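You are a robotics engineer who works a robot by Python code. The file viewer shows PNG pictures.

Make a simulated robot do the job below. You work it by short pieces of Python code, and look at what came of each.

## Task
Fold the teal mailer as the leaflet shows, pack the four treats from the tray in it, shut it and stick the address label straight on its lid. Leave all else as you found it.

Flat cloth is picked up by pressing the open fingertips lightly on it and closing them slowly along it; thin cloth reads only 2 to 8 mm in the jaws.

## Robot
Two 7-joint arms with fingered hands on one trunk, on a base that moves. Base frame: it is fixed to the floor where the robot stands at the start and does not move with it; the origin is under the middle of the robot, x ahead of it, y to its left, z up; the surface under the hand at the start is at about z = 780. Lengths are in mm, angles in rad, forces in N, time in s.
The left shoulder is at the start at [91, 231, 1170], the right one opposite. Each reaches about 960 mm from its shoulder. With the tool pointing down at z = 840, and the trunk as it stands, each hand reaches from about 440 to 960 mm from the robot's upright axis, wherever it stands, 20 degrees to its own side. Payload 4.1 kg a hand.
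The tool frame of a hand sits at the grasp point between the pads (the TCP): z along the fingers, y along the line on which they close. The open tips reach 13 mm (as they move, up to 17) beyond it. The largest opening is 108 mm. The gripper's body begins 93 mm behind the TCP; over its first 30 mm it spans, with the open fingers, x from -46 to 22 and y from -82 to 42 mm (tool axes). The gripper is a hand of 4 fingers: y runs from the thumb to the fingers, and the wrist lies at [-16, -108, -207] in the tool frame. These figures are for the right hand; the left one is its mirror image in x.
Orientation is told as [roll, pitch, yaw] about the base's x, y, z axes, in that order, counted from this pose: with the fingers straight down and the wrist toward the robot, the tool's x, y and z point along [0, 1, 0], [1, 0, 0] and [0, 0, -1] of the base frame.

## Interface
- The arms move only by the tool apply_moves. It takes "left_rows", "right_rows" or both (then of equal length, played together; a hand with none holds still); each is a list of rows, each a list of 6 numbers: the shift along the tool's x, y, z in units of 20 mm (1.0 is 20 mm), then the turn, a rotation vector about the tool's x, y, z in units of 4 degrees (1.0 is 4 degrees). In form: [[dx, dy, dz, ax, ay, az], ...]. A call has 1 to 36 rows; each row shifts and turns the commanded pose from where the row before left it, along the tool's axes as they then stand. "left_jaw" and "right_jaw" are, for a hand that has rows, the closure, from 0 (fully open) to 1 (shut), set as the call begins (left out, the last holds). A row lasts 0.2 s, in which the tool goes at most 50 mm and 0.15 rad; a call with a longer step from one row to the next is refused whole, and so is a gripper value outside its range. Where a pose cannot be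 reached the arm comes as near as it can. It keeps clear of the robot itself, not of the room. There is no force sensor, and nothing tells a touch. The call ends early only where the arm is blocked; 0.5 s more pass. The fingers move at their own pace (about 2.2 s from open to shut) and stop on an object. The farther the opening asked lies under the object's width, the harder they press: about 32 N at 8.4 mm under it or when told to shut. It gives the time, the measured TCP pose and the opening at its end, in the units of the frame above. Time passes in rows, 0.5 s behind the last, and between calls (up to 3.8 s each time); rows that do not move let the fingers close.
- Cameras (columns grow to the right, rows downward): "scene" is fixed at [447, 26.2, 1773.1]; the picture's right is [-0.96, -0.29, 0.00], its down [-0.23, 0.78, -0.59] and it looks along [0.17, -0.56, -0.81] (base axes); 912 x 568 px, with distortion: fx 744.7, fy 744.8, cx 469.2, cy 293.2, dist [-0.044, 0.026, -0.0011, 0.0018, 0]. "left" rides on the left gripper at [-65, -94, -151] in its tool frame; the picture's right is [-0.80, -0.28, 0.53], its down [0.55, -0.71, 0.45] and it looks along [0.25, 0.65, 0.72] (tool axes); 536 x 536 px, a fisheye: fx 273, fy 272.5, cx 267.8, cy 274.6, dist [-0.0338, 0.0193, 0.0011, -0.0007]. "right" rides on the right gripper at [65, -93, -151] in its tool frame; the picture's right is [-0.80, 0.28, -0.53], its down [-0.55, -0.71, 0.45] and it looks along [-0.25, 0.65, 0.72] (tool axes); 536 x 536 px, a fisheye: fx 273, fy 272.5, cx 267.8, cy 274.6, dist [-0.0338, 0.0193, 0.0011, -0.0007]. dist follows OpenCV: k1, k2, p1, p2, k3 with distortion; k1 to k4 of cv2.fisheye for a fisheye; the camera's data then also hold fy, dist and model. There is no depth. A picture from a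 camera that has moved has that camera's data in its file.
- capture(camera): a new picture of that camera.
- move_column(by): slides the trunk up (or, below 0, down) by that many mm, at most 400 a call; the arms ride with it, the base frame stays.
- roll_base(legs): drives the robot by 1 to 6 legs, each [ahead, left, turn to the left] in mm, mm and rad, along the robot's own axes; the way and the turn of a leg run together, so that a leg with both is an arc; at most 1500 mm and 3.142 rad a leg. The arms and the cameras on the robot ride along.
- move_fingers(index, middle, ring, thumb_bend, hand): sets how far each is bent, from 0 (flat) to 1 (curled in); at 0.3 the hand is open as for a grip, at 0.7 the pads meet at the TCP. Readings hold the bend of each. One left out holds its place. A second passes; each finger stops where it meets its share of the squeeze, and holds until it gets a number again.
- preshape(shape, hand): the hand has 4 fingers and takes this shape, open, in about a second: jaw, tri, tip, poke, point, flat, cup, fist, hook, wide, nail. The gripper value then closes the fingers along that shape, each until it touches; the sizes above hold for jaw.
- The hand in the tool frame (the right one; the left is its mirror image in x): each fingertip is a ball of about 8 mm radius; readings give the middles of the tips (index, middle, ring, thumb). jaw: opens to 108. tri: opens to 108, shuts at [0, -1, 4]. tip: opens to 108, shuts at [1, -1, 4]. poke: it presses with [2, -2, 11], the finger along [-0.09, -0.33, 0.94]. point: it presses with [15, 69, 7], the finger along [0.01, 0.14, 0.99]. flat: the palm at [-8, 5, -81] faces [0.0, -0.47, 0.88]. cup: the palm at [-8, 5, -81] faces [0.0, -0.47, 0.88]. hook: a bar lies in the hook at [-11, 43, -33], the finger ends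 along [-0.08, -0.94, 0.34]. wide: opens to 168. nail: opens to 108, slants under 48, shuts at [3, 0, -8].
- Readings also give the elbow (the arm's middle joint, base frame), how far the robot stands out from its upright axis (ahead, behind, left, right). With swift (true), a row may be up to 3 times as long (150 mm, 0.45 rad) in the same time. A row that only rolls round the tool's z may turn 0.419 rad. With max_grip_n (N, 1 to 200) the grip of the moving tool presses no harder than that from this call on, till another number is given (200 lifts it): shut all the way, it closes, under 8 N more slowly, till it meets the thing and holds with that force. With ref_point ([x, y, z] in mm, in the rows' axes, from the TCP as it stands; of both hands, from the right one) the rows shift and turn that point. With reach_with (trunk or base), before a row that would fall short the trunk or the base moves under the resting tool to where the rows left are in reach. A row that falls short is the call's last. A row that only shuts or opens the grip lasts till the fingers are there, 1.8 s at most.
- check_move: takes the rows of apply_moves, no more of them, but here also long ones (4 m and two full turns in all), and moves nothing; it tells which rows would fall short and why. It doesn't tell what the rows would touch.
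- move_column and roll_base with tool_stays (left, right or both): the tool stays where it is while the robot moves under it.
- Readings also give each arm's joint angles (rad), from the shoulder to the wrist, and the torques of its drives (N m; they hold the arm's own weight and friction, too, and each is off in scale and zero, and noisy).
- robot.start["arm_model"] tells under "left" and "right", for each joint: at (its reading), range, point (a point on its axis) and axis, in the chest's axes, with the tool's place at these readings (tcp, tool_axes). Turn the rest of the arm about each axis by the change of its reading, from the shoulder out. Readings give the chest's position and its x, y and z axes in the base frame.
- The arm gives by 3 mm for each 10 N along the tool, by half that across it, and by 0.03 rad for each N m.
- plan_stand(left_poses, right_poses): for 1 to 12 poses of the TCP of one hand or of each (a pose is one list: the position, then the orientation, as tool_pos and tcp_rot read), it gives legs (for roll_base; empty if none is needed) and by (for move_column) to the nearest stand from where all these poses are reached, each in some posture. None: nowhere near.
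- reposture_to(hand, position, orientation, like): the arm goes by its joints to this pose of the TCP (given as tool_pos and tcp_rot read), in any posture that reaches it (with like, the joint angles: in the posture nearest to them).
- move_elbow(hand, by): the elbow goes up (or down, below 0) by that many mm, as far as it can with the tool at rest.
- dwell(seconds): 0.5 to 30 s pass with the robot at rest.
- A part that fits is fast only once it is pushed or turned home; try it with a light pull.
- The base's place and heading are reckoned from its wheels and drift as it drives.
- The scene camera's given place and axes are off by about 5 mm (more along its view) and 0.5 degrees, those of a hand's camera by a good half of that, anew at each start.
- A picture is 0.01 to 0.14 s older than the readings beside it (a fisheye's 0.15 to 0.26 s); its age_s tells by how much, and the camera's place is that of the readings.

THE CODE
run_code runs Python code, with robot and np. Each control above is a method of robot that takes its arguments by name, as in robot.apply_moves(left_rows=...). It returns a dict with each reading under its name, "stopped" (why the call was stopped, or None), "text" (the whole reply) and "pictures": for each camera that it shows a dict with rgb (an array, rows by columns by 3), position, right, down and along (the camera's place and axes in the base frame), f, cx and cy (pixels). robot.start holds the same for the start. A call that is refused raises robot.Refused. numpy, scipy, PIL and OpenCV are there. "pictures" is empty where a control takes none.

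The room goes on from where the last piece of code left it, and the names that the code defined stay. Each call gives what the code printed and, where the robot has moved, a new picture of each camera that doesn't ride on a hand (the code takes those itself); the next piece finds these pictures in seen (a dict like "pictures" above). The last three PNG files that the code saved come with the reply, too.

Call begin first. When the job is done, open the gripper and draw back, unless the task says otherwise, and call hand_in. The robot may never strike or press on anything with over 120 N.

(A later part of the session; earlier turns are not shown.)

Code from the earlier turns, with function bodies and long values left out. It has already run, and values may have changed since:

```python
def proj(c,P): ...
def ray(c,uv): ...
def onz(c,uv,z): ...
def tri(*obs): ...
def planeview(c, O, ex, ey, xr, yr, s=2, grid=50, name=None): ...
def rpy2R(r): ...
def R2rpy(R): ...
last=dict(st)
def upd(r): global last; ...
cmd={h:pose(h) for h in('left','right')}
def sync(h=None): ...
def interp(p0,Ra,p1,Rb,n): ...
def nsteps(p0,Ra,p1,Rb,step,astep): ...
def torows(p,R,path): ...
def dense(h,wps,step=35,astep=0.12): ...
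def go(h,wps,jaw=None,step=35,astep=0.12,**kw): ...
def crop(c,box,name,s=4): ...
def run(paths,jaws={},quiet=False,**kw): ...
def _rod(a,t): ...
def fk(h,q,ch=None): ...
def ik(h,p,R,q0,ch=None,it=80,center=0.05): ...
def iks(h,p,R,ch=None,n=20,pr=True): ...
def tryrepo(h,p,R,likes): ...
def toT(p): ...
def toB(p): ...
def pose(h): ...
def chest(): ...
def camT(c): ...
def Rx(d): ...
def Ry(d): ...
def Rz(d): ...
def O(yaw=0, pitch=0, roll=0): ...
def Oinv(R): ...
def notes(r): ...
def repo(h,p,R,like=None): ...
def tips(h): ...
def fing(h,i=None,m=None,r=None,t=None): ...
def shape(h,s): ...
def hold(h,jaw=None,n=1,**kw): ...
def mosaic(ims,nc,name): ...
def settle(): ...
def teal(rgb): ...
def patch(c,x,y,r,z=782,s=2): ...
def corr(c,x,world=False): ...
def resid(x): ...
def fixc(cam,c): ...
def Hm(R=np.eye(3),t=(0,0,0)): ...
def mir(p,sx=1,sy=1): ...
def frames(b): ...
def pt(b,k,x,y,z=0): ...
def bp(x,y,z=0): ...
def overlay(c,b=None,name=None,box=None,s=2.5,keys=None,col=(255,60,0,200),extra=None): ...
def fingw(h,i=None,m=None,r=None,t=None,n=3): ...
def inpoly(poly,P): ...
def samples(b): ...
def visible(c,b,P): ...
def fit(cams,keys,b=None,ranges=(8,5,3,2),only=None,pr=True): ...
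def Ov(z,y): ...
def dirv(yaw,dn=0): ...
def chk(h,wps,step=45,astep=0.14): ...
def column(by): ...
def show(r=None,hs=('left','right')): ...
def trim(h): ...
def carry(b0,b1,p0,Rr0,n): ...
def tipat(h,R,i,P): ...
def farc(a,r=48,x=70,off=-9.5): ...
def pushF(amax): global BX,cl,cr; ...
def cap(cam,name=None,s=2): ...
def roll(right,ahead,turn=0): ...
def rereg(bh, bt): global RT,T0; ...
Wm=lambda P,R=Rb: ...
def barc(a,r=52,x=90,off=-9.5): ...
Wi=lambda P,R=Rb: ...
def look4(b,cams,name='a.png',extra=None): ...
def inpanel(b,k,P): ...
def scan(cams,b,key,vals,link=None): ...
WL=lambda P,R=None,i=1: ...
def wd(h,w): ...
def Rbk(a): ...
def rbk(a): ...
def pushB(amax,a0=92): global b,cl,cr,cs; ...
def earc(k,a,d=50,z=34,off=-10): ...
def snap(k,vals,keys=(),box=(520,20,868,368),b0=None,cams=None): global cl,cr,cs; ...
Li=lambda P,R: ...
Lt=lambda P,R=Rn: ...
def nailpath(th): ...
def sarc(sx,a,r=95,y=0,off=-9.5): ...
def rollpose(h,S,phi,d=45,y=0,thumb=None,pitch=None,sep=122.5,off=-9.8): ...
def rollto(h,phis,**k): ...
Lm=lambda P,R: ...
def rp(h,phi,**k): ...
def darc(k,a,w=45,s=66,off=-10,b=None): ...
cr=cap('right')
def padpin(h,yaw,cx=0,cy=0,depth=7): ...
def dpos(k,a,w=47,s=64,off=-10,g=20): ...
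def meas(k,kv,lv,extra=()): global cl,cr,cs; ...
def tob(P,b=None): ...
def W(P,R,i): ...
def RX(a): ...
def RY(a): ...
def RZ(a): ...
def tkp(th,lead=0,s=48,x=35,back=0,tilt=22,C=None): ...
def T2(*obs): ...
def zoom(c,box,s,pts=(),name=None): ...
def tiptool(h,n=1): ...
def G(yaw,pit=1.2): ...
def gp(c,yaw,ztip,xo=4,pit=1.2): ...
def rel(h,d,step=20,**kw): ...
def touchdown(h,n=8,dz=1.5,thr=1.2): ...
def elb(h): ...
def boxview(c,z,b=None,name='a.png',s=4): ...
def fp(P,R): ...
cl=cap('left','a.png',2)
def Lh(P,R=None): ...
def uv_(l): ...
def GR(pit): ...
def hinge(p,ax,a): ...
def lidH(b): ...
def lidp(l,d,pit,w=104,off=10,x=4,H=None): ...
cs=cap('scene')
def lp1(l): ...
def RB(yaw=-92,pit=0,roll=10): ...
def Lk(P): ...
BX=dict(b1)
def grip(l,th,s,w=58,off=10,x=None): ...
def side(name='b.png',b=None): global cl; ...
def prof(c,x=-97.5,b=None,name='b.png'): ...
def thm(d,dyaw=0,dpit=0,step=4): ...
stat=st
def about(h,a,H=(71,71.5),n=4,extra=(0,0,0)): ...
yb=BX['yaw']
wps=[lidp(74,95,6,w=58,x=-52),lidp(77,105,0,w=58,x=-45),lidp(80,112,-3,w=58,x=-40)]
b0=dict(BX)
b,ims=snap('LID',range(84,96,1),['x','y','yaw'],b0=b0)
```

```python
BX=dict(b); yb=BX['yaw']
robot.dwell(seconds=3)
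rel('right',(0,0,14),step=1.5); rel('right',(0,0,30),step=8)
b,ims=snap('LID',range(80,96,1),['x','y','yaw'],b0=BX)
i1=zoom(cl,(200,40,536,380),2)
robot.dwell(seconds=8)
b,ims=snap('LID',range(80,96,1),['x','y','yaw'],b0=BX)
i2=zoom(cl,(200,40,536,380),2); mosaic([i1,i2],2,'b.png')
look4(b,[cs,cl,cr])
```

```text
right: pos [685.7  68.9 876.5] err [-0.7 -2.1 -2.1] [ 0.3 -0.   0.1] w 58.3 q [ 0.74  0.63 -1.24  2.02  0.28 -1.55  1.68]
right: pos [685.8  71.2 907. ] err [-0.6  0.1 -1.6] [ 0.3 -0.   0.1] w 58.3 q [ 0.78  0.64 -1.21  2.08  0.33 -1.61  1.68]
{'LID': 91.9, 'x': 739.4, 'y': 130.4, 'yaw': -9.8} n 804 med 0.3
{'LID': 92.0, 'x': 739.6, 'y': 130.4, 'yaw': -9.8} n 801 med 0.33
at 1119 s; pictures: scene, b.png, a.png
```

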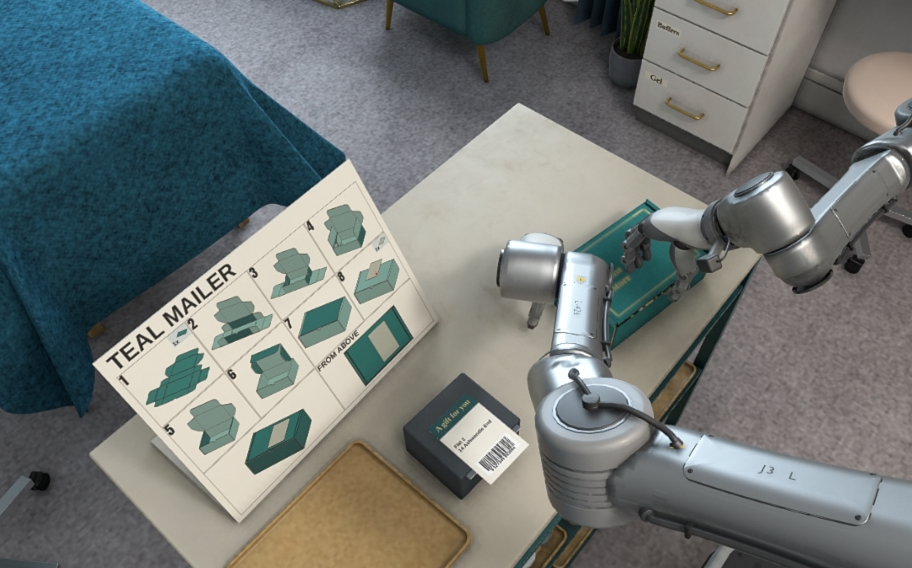

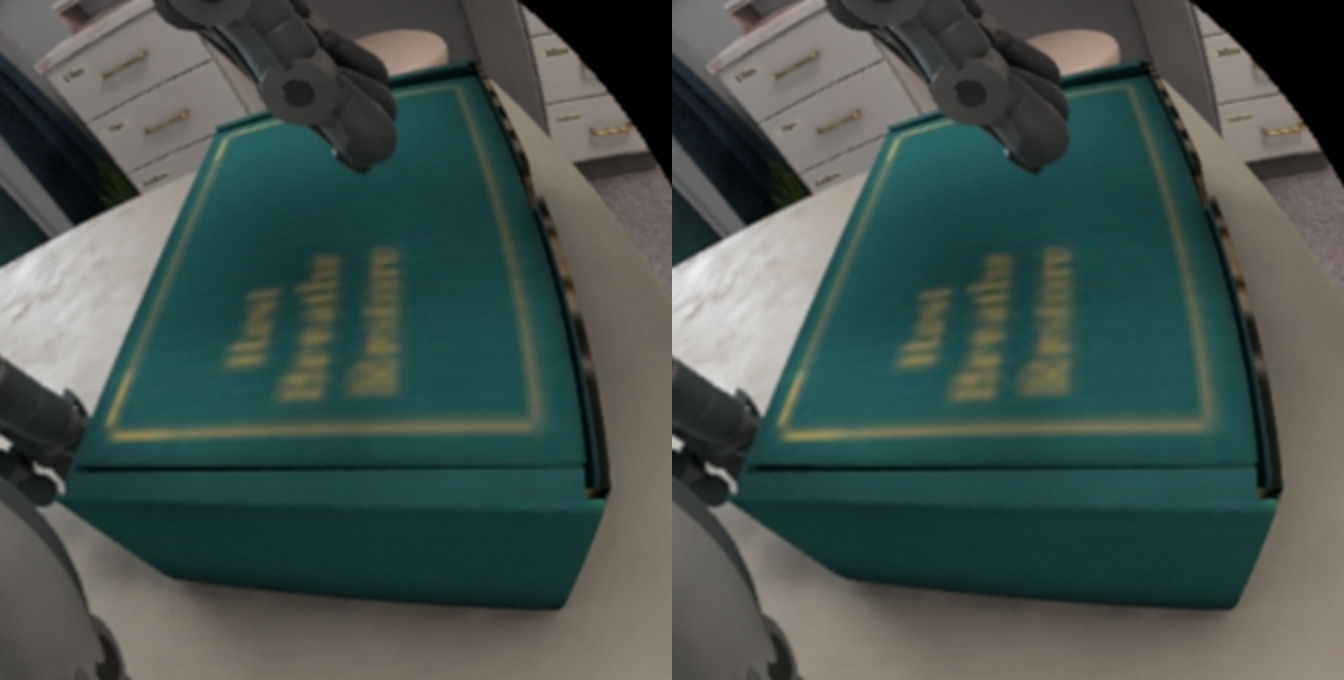

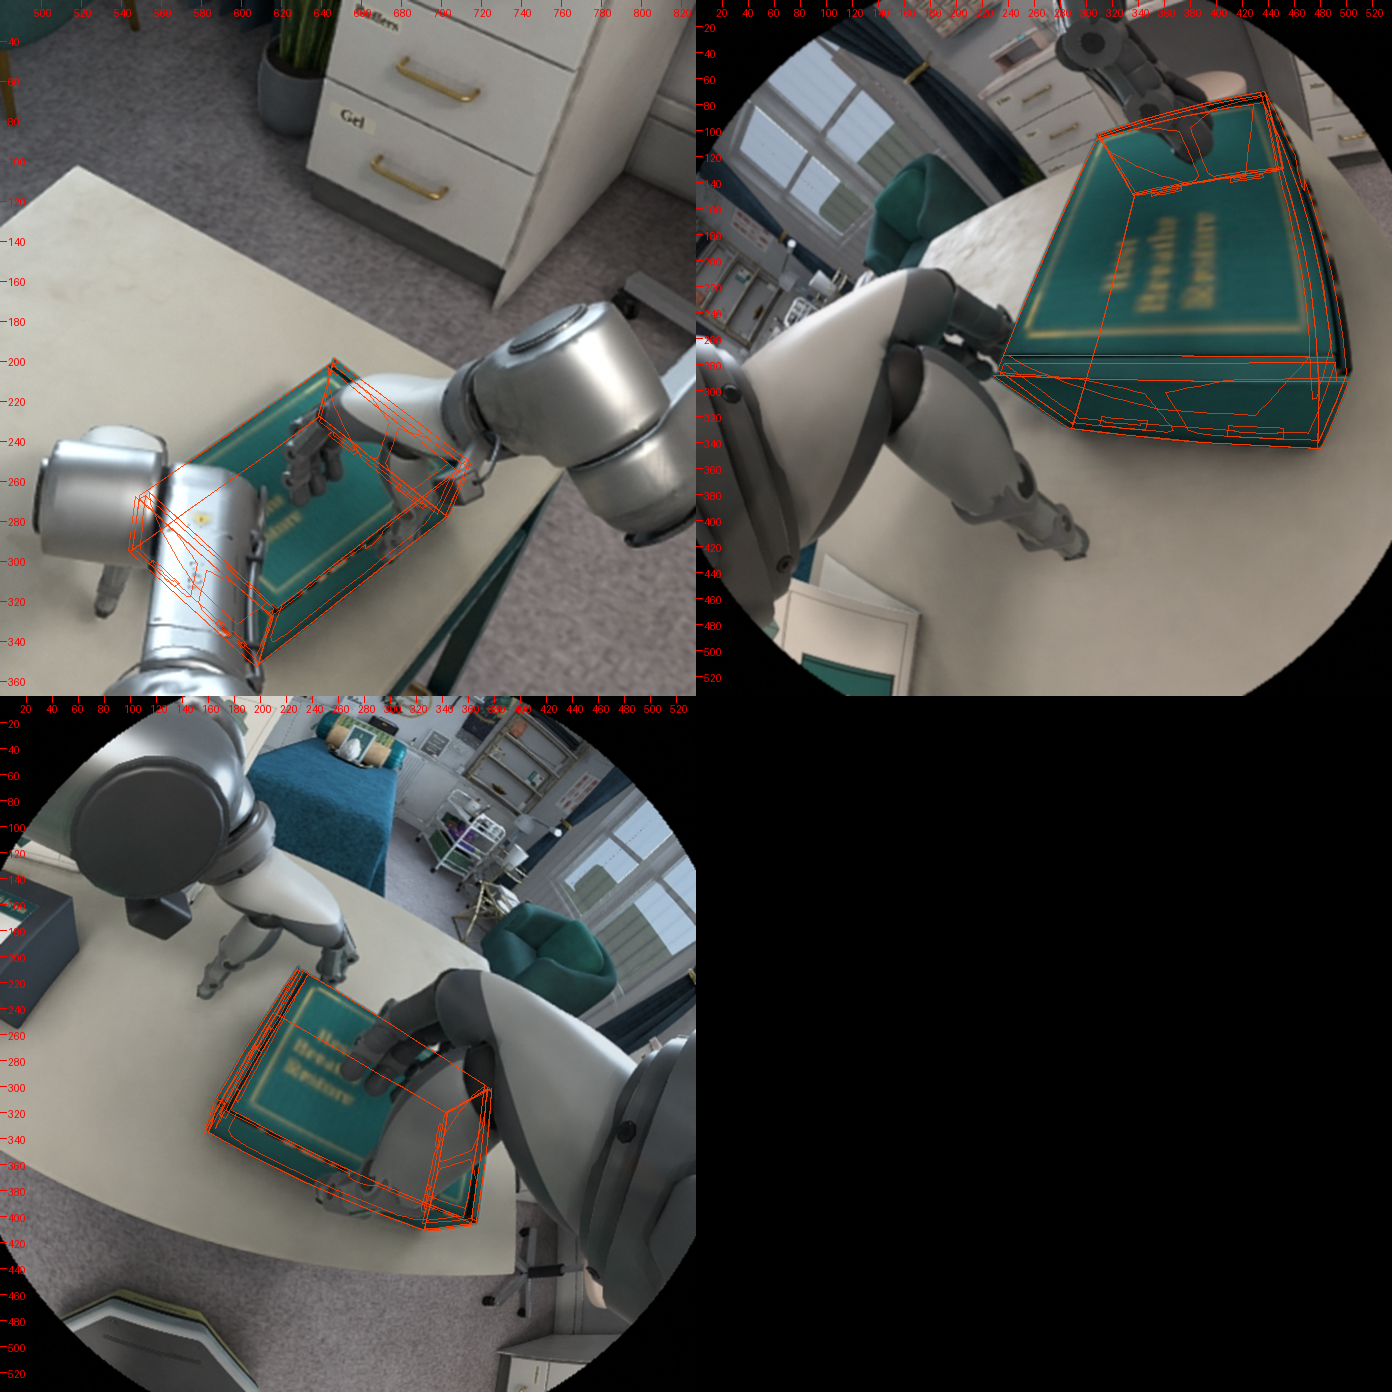

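```python
BX=dict(b); yb=BX['yaw']
go('right',[(np.array([760,60,980.]),O(0,0)),(np.array([950,60,1000.]),O(10,10))])
p,R=cmd['left']
go('left',[(p+RZ(yb)@np.array([-8,14,5]),R),(p+np.array([-30,15,90]),R),(np.array([520,130,970.]),O(-35,5)),(np.array([330,150,985.]),O(-10,10))],step=25)
settle(); v1=cap('left','a.png',2); cs=cap('scene','s.png')
```

```text
right: pos [949.7  59.8 997.4] err [-0.3 -0.2 -2.6] [ 0.2  0.  -0.2] w 58.5 q [ 0.5   1.48 -0.98  2.3   0.32 -0.8   1.31]
left: pos [332.4 149.2 985.5] err [ 2.4 -0.8  0.5] [-0.3 -0.1  0.5] w 104.8 q [ 0.78  1.22 -1.14  2.07  0.43 -0.89  1.23]
at 1127 s; pictures: scene, a.png, s.png
```

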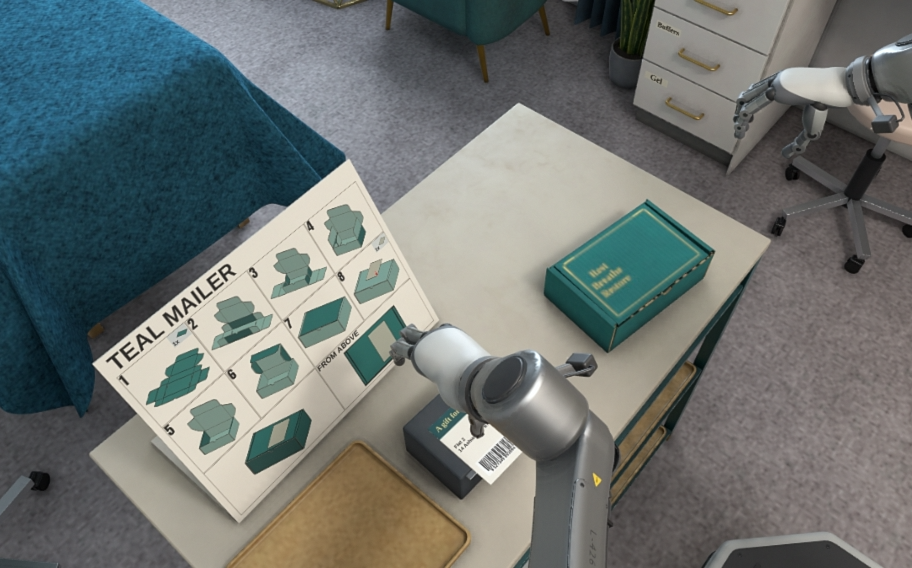

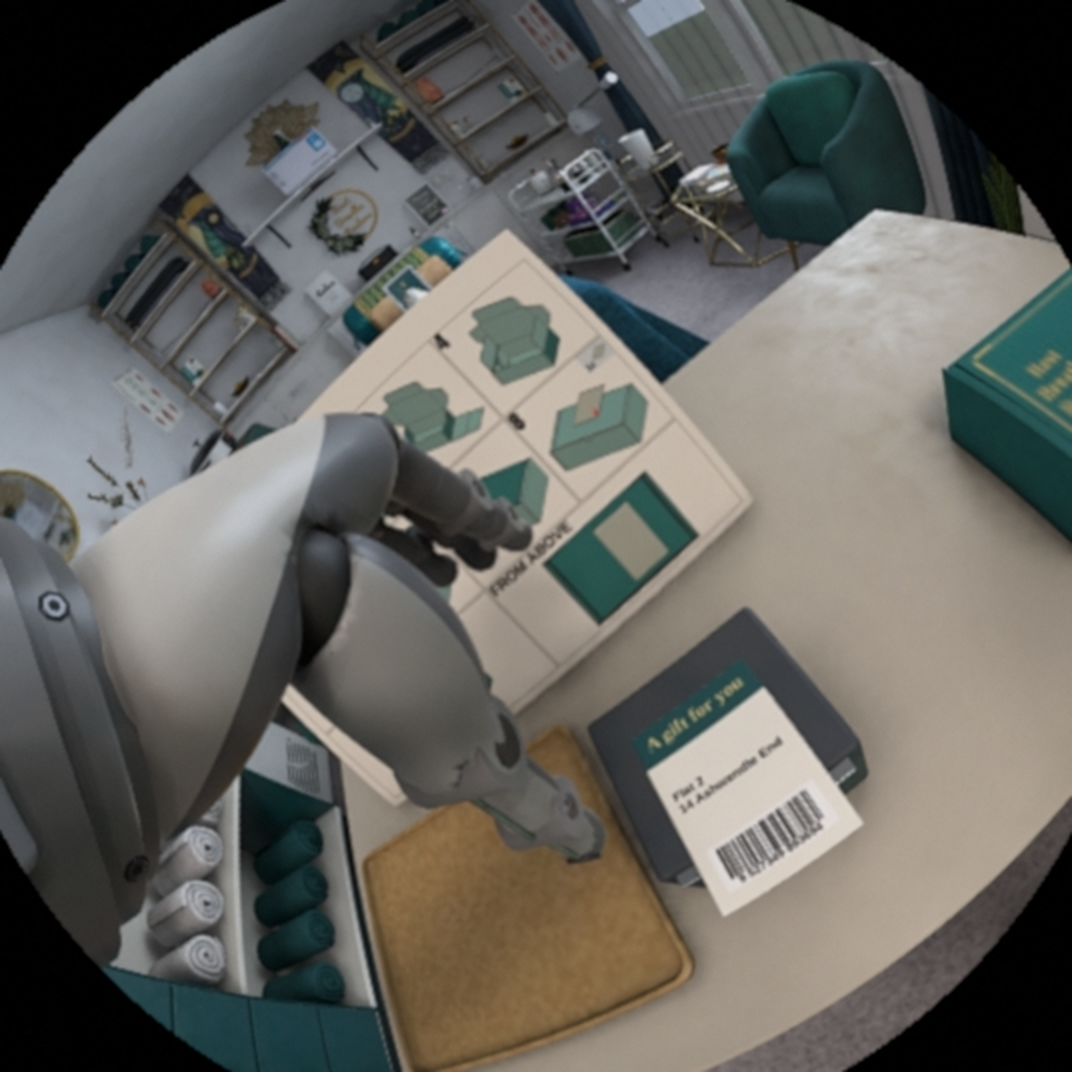

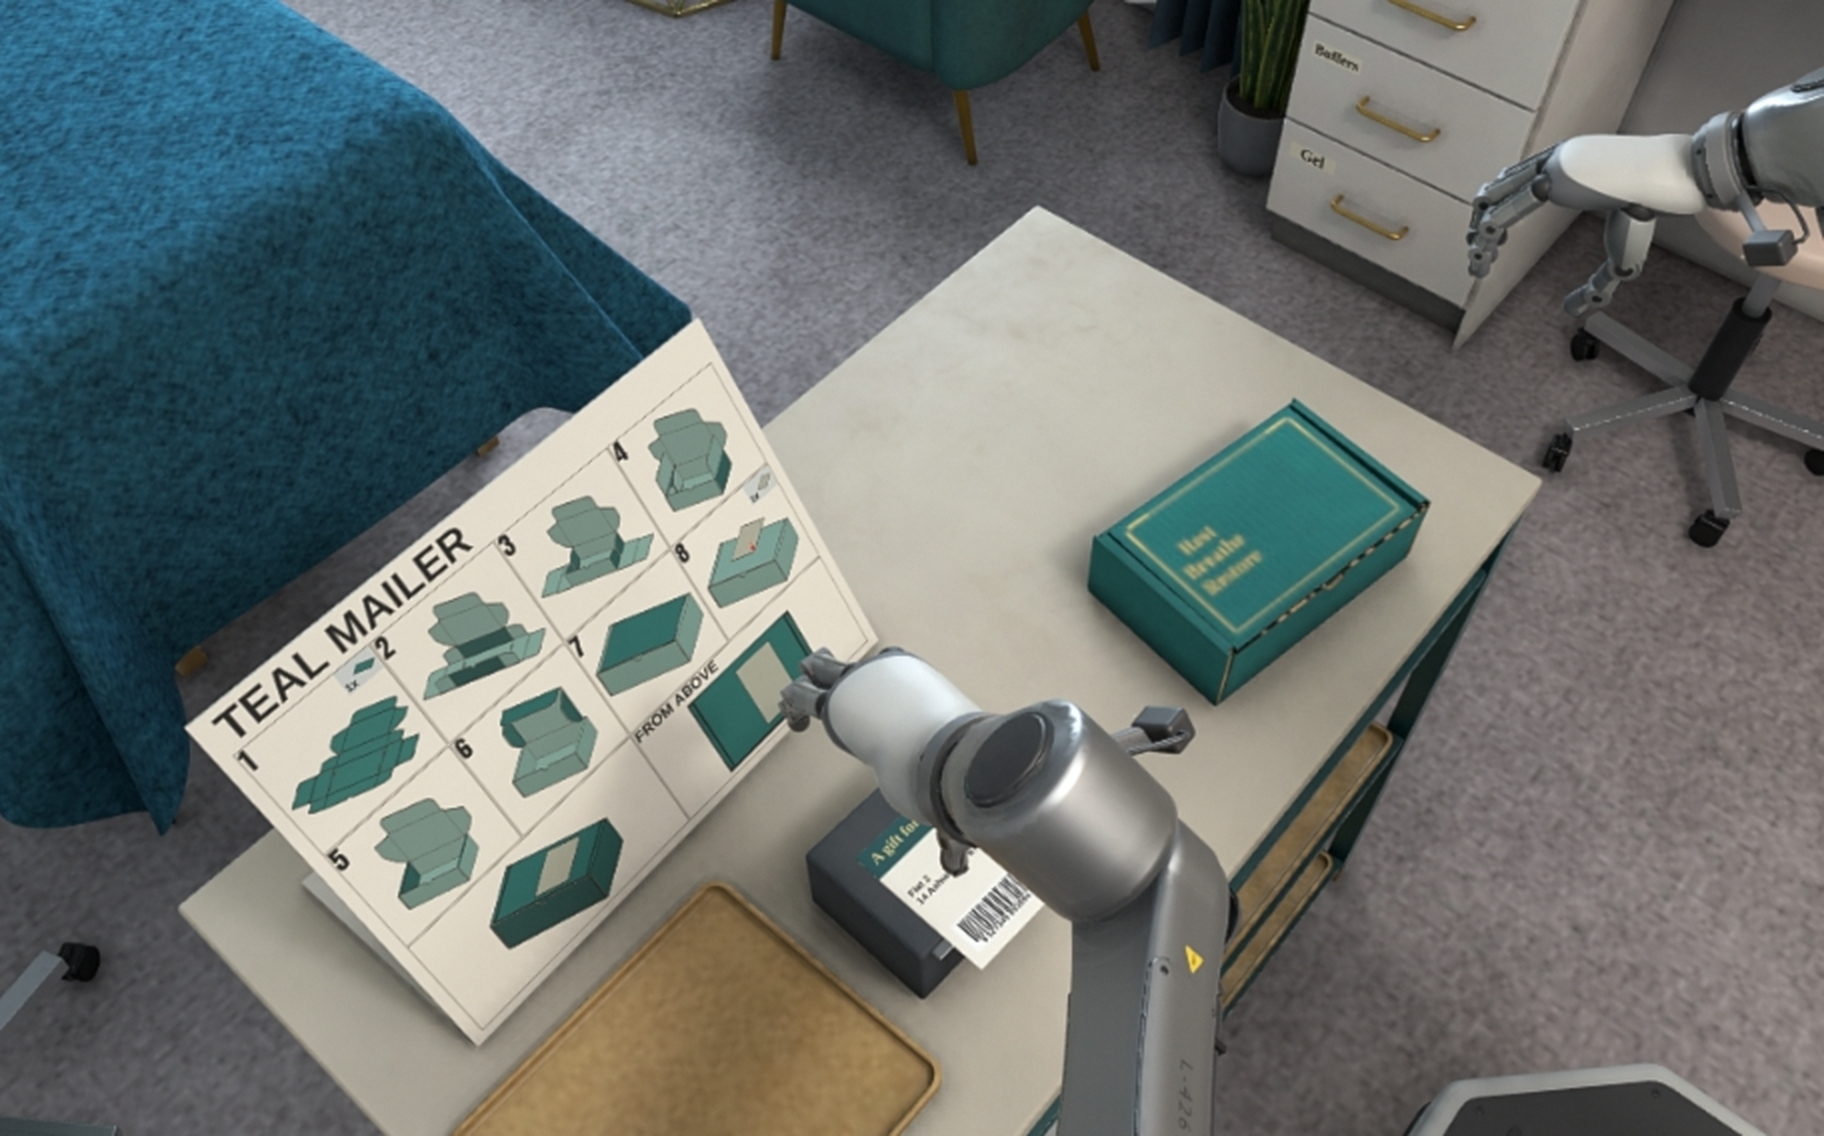

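```python
go('left',[(np.array([290,40,930.]),O(0,15)),(np.array([260,20,880.]),O(-5,40))],step=25)
settle(); v2=cap('left','a.png',2)
go('left',[(np.array([200,40,900.]),O(-30,35)),(np.array([215,100,880.]),O(-60,45))],step=25)
settle(); v3=cap('left','b.png',2); cs=cap('scene')
for c in (v1,v2,v3): print(np.round(c['position'] if 'position' in c else c['pos']))
```

```text
left: pos [261.6  18.8 879.6] err [ 1.6 -1.2 -0.4] [-0.2 -0.1  0.1] w 104.8 q [-0.08  1.13 -0.75  1.88 -1.18 -0.62  2.19]
left: pos [216.3 100.2 881.9] err [1.3 0.2 1.9] [ 0.3 -0.2  0.3] w 104.8 q [ 0.26  0.7  -0.09  0.88 -0.87  1.33  1.26]
[ 379.   23. 1117.]
[ 314. -153.  937.]
[102. -43. 920.]
at 1133 s; pictures: scene, a.png, b.png
```

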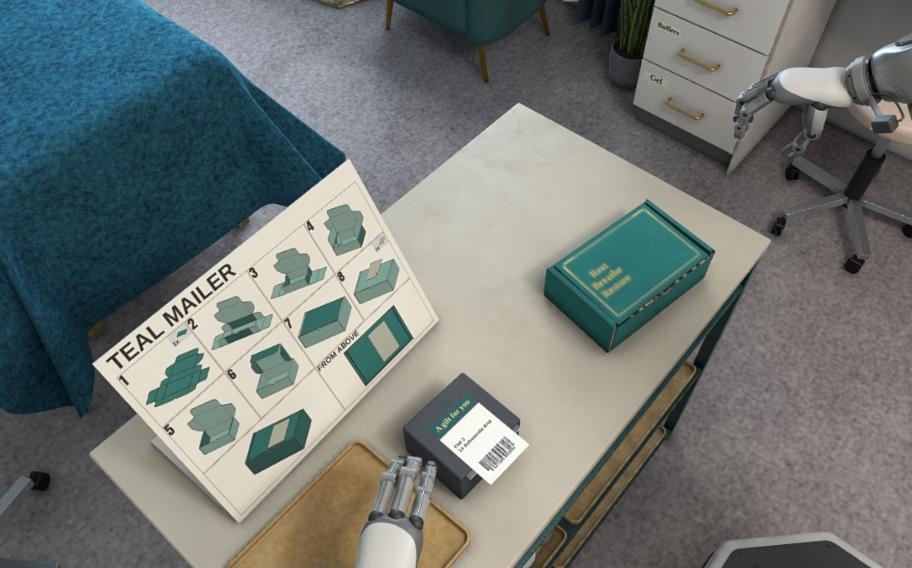

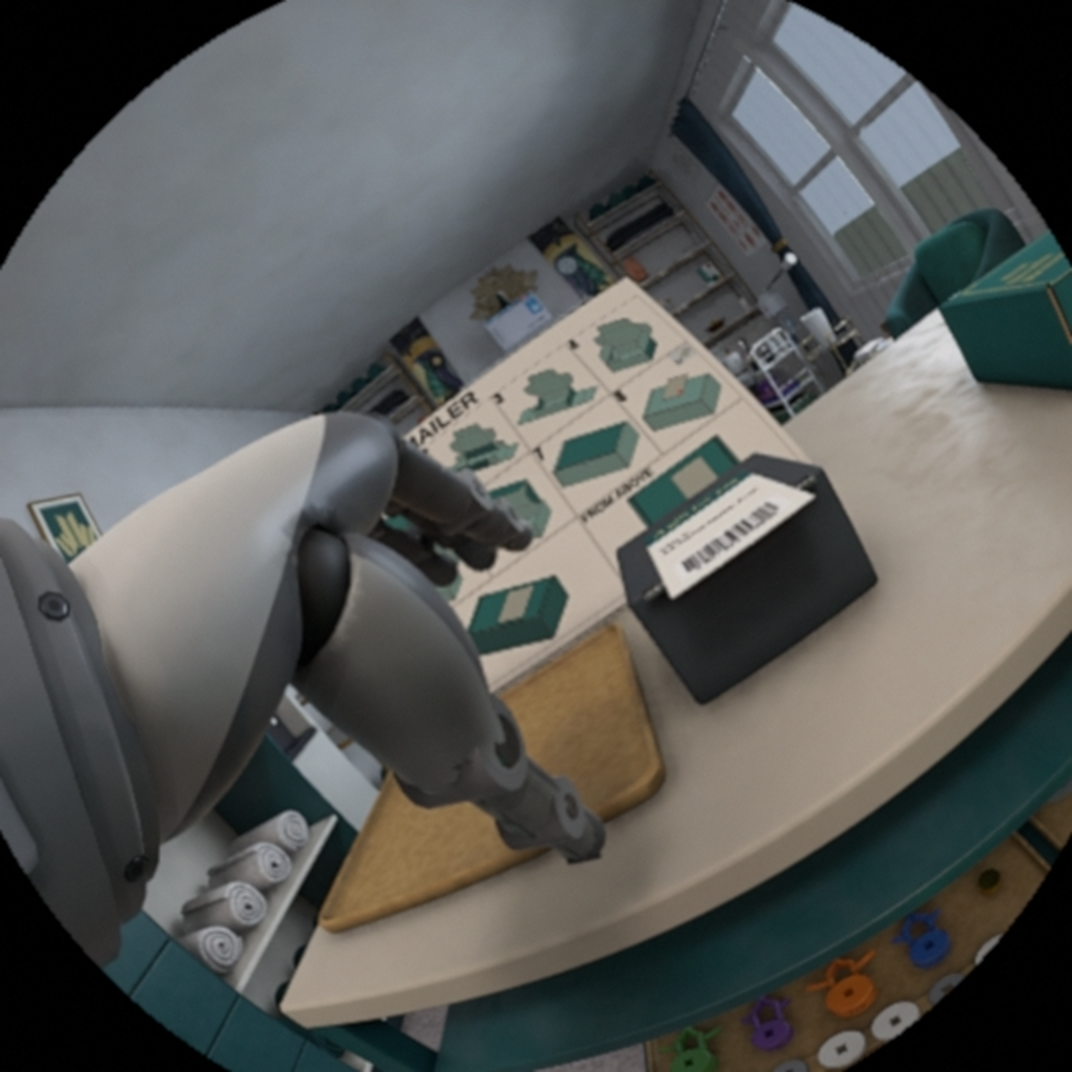

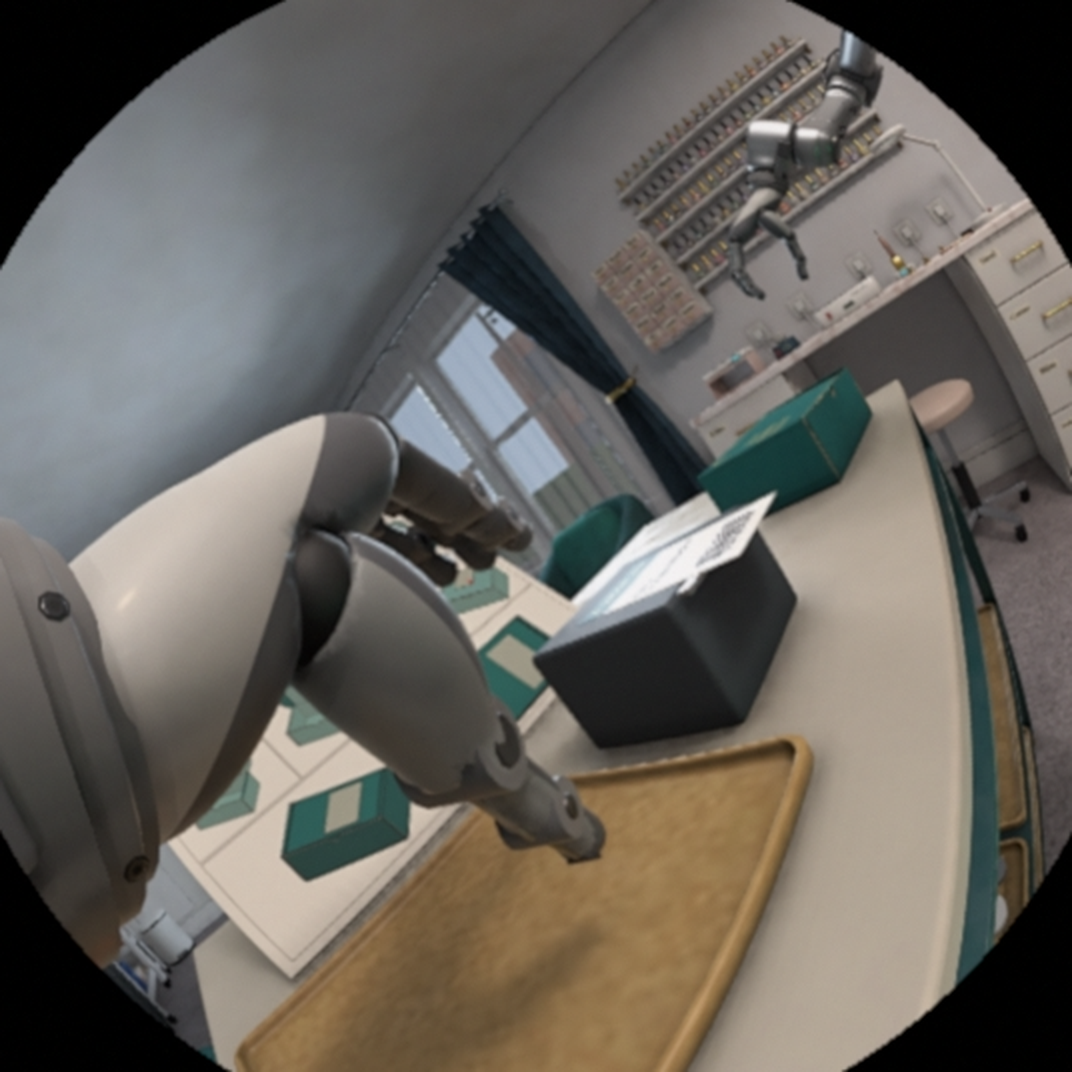

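```python
go('left',[(np.array([190,60,920.]),O(-45,35))],step=25)
NL=T2((v1,(725,914)),(v2,(671,598)),(v3,(741,559)),(cs,(982,968)))
NR=T2((v1,(863,820)),(v2,(815,494)),(v3,(775,493)),(cs,(1058,889)))
FLc=T2((v1,(633,741)),(cs,(856,858))); FRc=T2((v1,(742,659)),(cs,(934,789)))
for k in (NL,NR,FLc,FRc): print(k[0].round(1),np.round(k[1],1))
zl=(NL[0][2]+NR[0][2])/2
ims=[planeview(c,np.array([0,0,zl]),np.array([1.,0,0]),np.array([0,1.,0]),(270,440),(50,240),4,10) for c in (v1,cs)]
mosaic(ims,2,'a.png')
i1=zoom(v2,(300,210,450,360),6); i2=zoom(v3,(255,230,405,380),6); mosaic([i1,i2],2,'b.png')
```

```text
left: pos [190.3  60.1 918.8] err [ 0.3  0.1 -1.2] [-0.2 -0.   0.4] w 104.8 q [-0.01  0.83  0.01  1.37 -1.03  0.94  1.64]
[311.8  64.8 854.5] [0.2 1.5 1.7 1.2]
[387.8  61.8 855.4] [0.1 1.1 0.8 0.5]
[317.  177.3 855.6] [0.7 0.7]
[391.6 173.2 854.7] [0.9 0.9]
at 1135 s; pictures: scene, a.png, b.png
```

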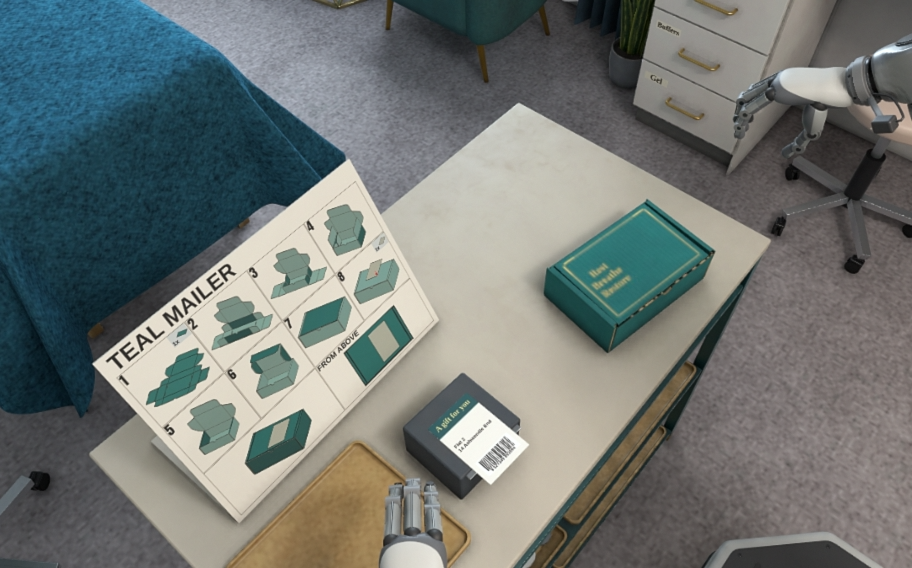

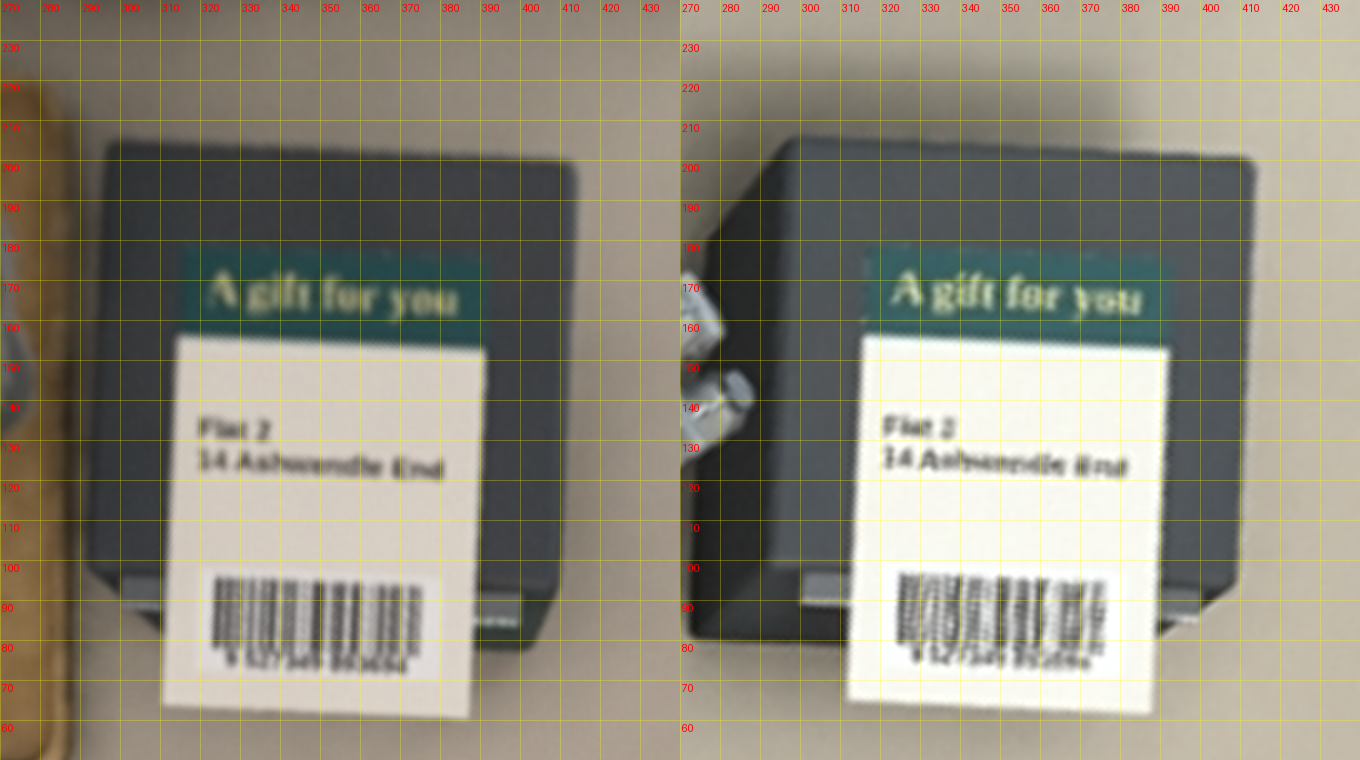

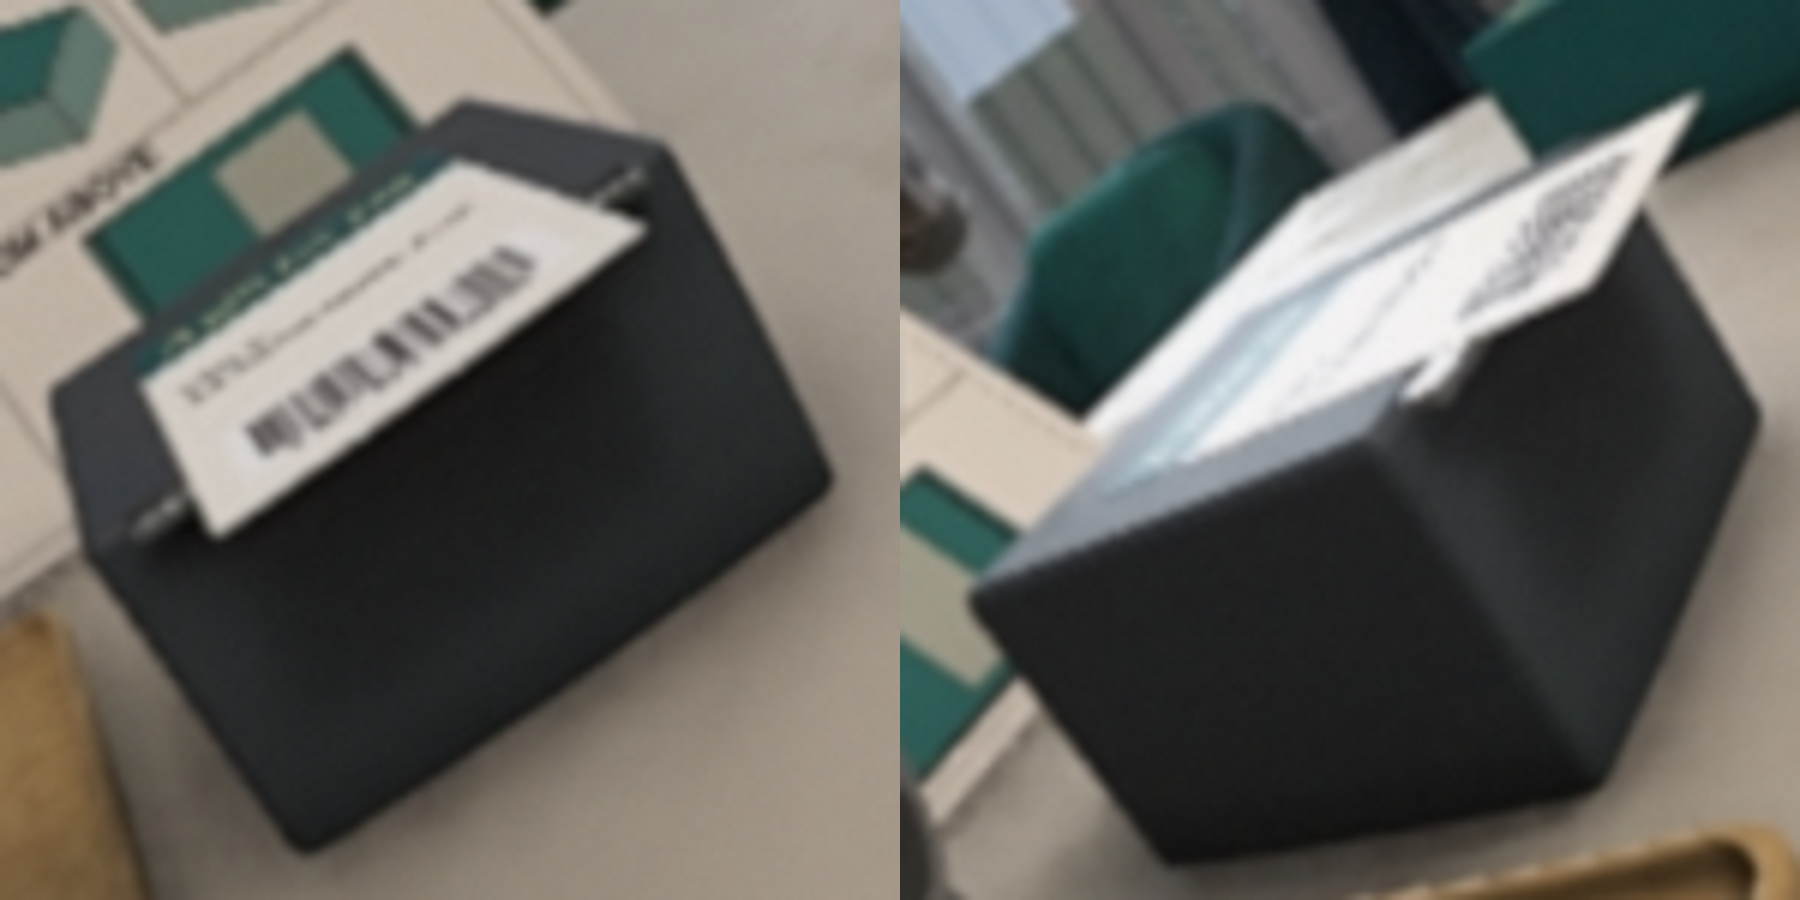

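```python
LN=np.array([349.6,63.2,855.0]); ly=-2.3
def pick(back=0,up=0,pit=81,ins=10):
    R=O(ly,pit); P=LN+RZ(ly)@np.array([0,ins-back,up])
    return (P-R@np.array([0,0,3.5]),R)
wp=pick(); print(wp[0],wd('left',wp)); iks('left',*wp,n=10)
Rpl=O(yb,68); wq=(bp(20,-46,72+42),Rpl); print(wd('left',wq)); iks('left',*wq,n=10)
shape('left','tri'); hold('left',0.68,2); print(last['left_grip_width'])
wps=[(np.array([250,-10,930.]),O(-25,50)),pick(70,50,70),pick(50,0),pick()]
r_=chk('left',wps)
```

```text
[349.86258596  69.73781966 855.54752063] 584
left [-0.1   0.41 -0.56  1.59  0.83  0.88 -0.59] margin 0.81 elbow [ 237. -446.  931.] wrist [ 325. -151.  781.]
left [ 0.27  0.73 -1.15  1.23 -1.79 -1.4   2.69] margin 0.32 elbow [ 143. -318. 1003.] wrist [ 325. -151.  781.]
601
left [ 0.45  0.06 -1.23  1.15 -1.57 -1.15  2.07] margin 0.46 elbow [ 392. -254.  948.] wrist [ 696. -145.  873.]
left [ 0.2  -0.03 -0.95  1.58  1.49  0.84 -1.53] margin 0.37 elbow [ 415. -338.  920.] wrist [ 696. -145.  873.]
35.9
12 every row is in reach
left fingertips at the last pose, as now bent (base frame): [[515.0, -376.0, 879.0], [523.0, -360.0, 879.0], [469.0, -314.0, 857.0], [512.0, -363.0, 829.0]]
at 1138 s; pictures: scene
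```

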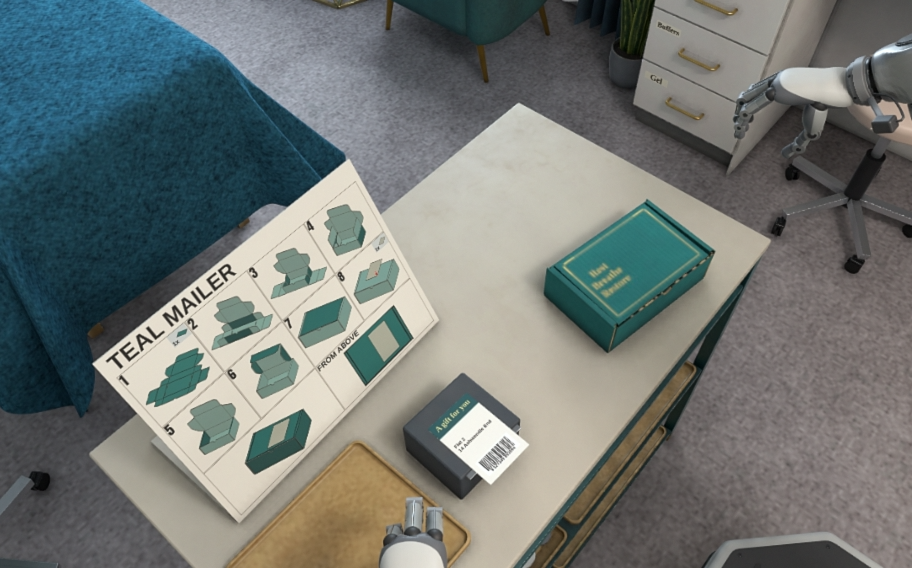

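```python
import inspect
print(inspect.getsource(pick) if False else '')
show()
print(pose('left')); print(pose('right'))
cs=cap('scene','s0.png',1.5)
print(pick(), pick(50,0), pick(70,50,70))
```

```text
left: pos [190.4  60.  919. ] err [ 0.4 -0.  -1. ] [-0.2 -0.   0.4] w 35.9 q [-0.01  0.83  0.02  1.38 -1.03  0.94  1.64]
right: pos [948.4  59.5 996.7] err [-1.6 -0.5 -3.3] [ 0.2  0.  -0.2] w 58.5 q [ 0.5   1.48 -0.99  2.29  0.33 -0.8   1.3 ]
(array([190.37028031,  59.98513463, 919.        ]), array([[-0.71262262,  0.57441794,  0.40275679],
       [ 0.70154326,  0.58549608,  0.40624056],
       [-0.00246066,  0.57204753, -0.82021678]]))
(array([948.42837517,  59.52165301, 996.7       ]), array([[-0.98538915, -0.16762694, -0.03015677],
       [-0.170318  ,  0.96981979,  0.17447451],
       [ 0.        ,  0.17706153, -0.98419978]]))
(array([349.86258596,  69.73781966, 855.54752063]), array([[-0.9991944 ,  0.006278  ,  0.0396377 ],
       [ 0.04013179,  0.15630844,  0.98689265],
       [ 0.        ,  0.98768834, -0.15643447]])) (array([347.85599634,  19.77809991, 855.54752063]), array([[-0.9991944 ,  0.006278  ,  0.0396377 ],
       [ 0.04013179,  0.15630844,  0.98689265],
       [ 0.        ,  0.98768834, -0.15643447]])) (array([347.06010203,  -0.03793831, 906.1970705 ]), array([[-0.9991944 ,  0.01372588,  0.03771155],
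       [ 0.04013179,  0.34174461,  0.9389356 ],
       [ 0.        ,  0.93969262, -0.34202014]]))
at 1138 s; pictures: s0.png
```

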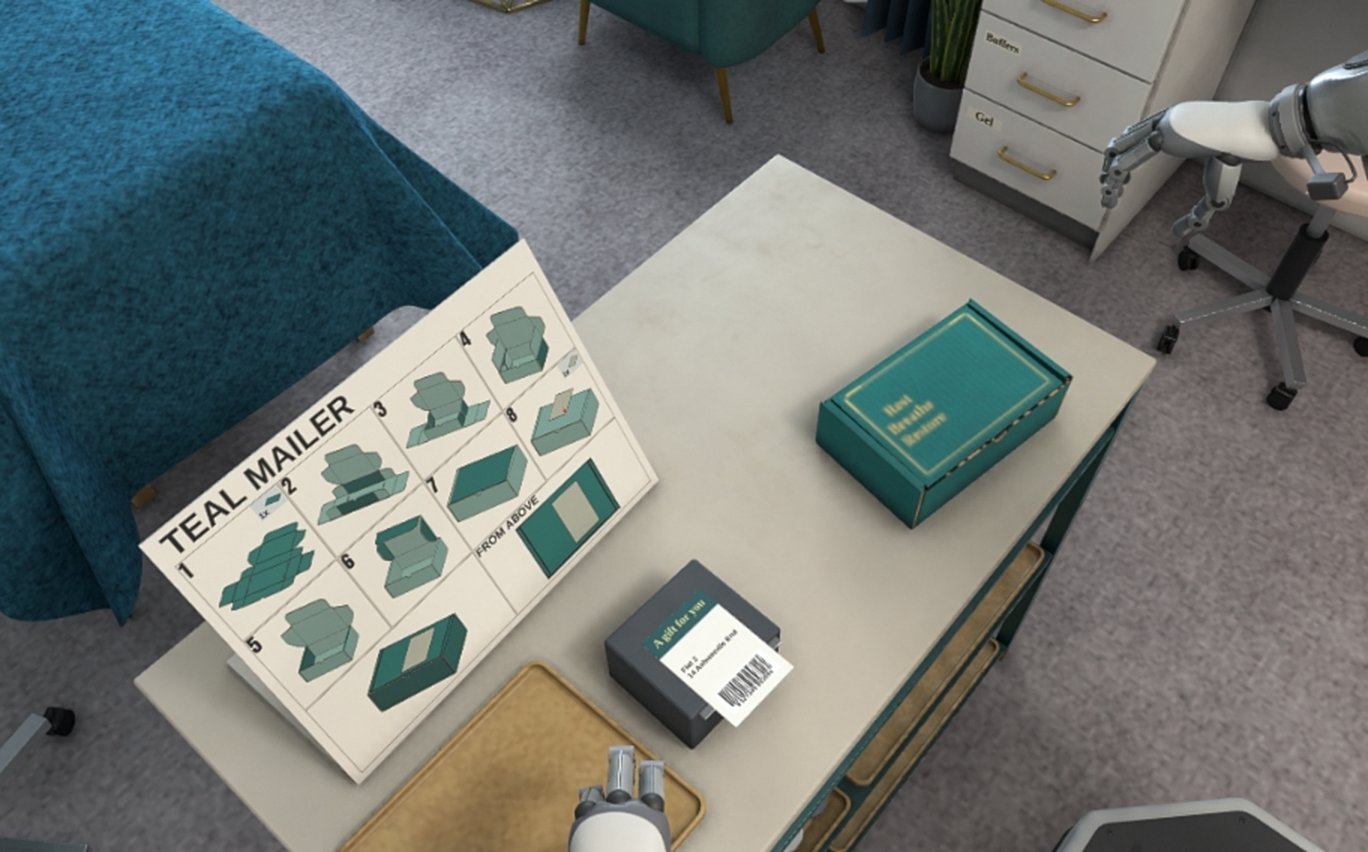

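```python
wps=[(np.array([250,-10,930.]),O(-25,50)),pick(70,50,70),pick(50,0)]
print(chk('left',wps))
go('left',wps)
trim('left')
show()
print(tips('left'))
cs=cap('scene','s0.png',1.5); cl=cap('left','l0.png',1.5)
```

```text
10 every row is in reach
left fingertips at the last pose, as now bent (base frame): [[470.0, -355.0, 880.0], [478.0, -339.0, 880.0], [424.0, -293.0, 857.0], [467.0, -341.0, 829.0]]
{'stopped': None, 'text': 'every row is in reach\nleft fingertips at the last pose, as now bent (base frame): [[470.0, -355.0, 880.0], [478.0, -339.0, 880.0], [424.0, -293.0, 857.0], [467.0, -341.0, 829.0]]', 'every row is in reach': '', 'left fingertips at the last pose, as now bent (base frame)': [[470.0, -355.0, 880.0], [478.0, -339.0, 880.0], [424.0, -293.0, 857.0], [467.0, -341.0, 829.0]], 'pictures': {}}
left: pos [347.8  20.3 857.7] err [-0.1  0.5  2.2] [-0.2 -0.2  0.4] w 35.0 q [-0.27  0.24 -0.37  1.63  0.47  0.8  -0.36]
left: pos [348.7  20.8 854. ] err [ 0.9  1.  -1.5] [0.  0.2 0. ] w 35.0 q [-0.26  0.25 -0.38  1.61  0.47  0.82 -0.35]
right: pos [949.2  60.3 998.7] err [-0.8  0.3 -1.3] [ 0.2  0.  -0.2] w 58.5 q [ 0.5   1.48 -0.99  2.29  0.33 -0.8   1.3 ]
[[358.7094114   27.94104307 878.69393109]
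 [340.12684037  28.82678167 877.7174471 ]
 [320.56553522 -37.9418565  855.535601  ]
 [347.11298431  19.75062134 827.85526598]]
at 1144 s; pictures: scene, s0.png, l0.png
```

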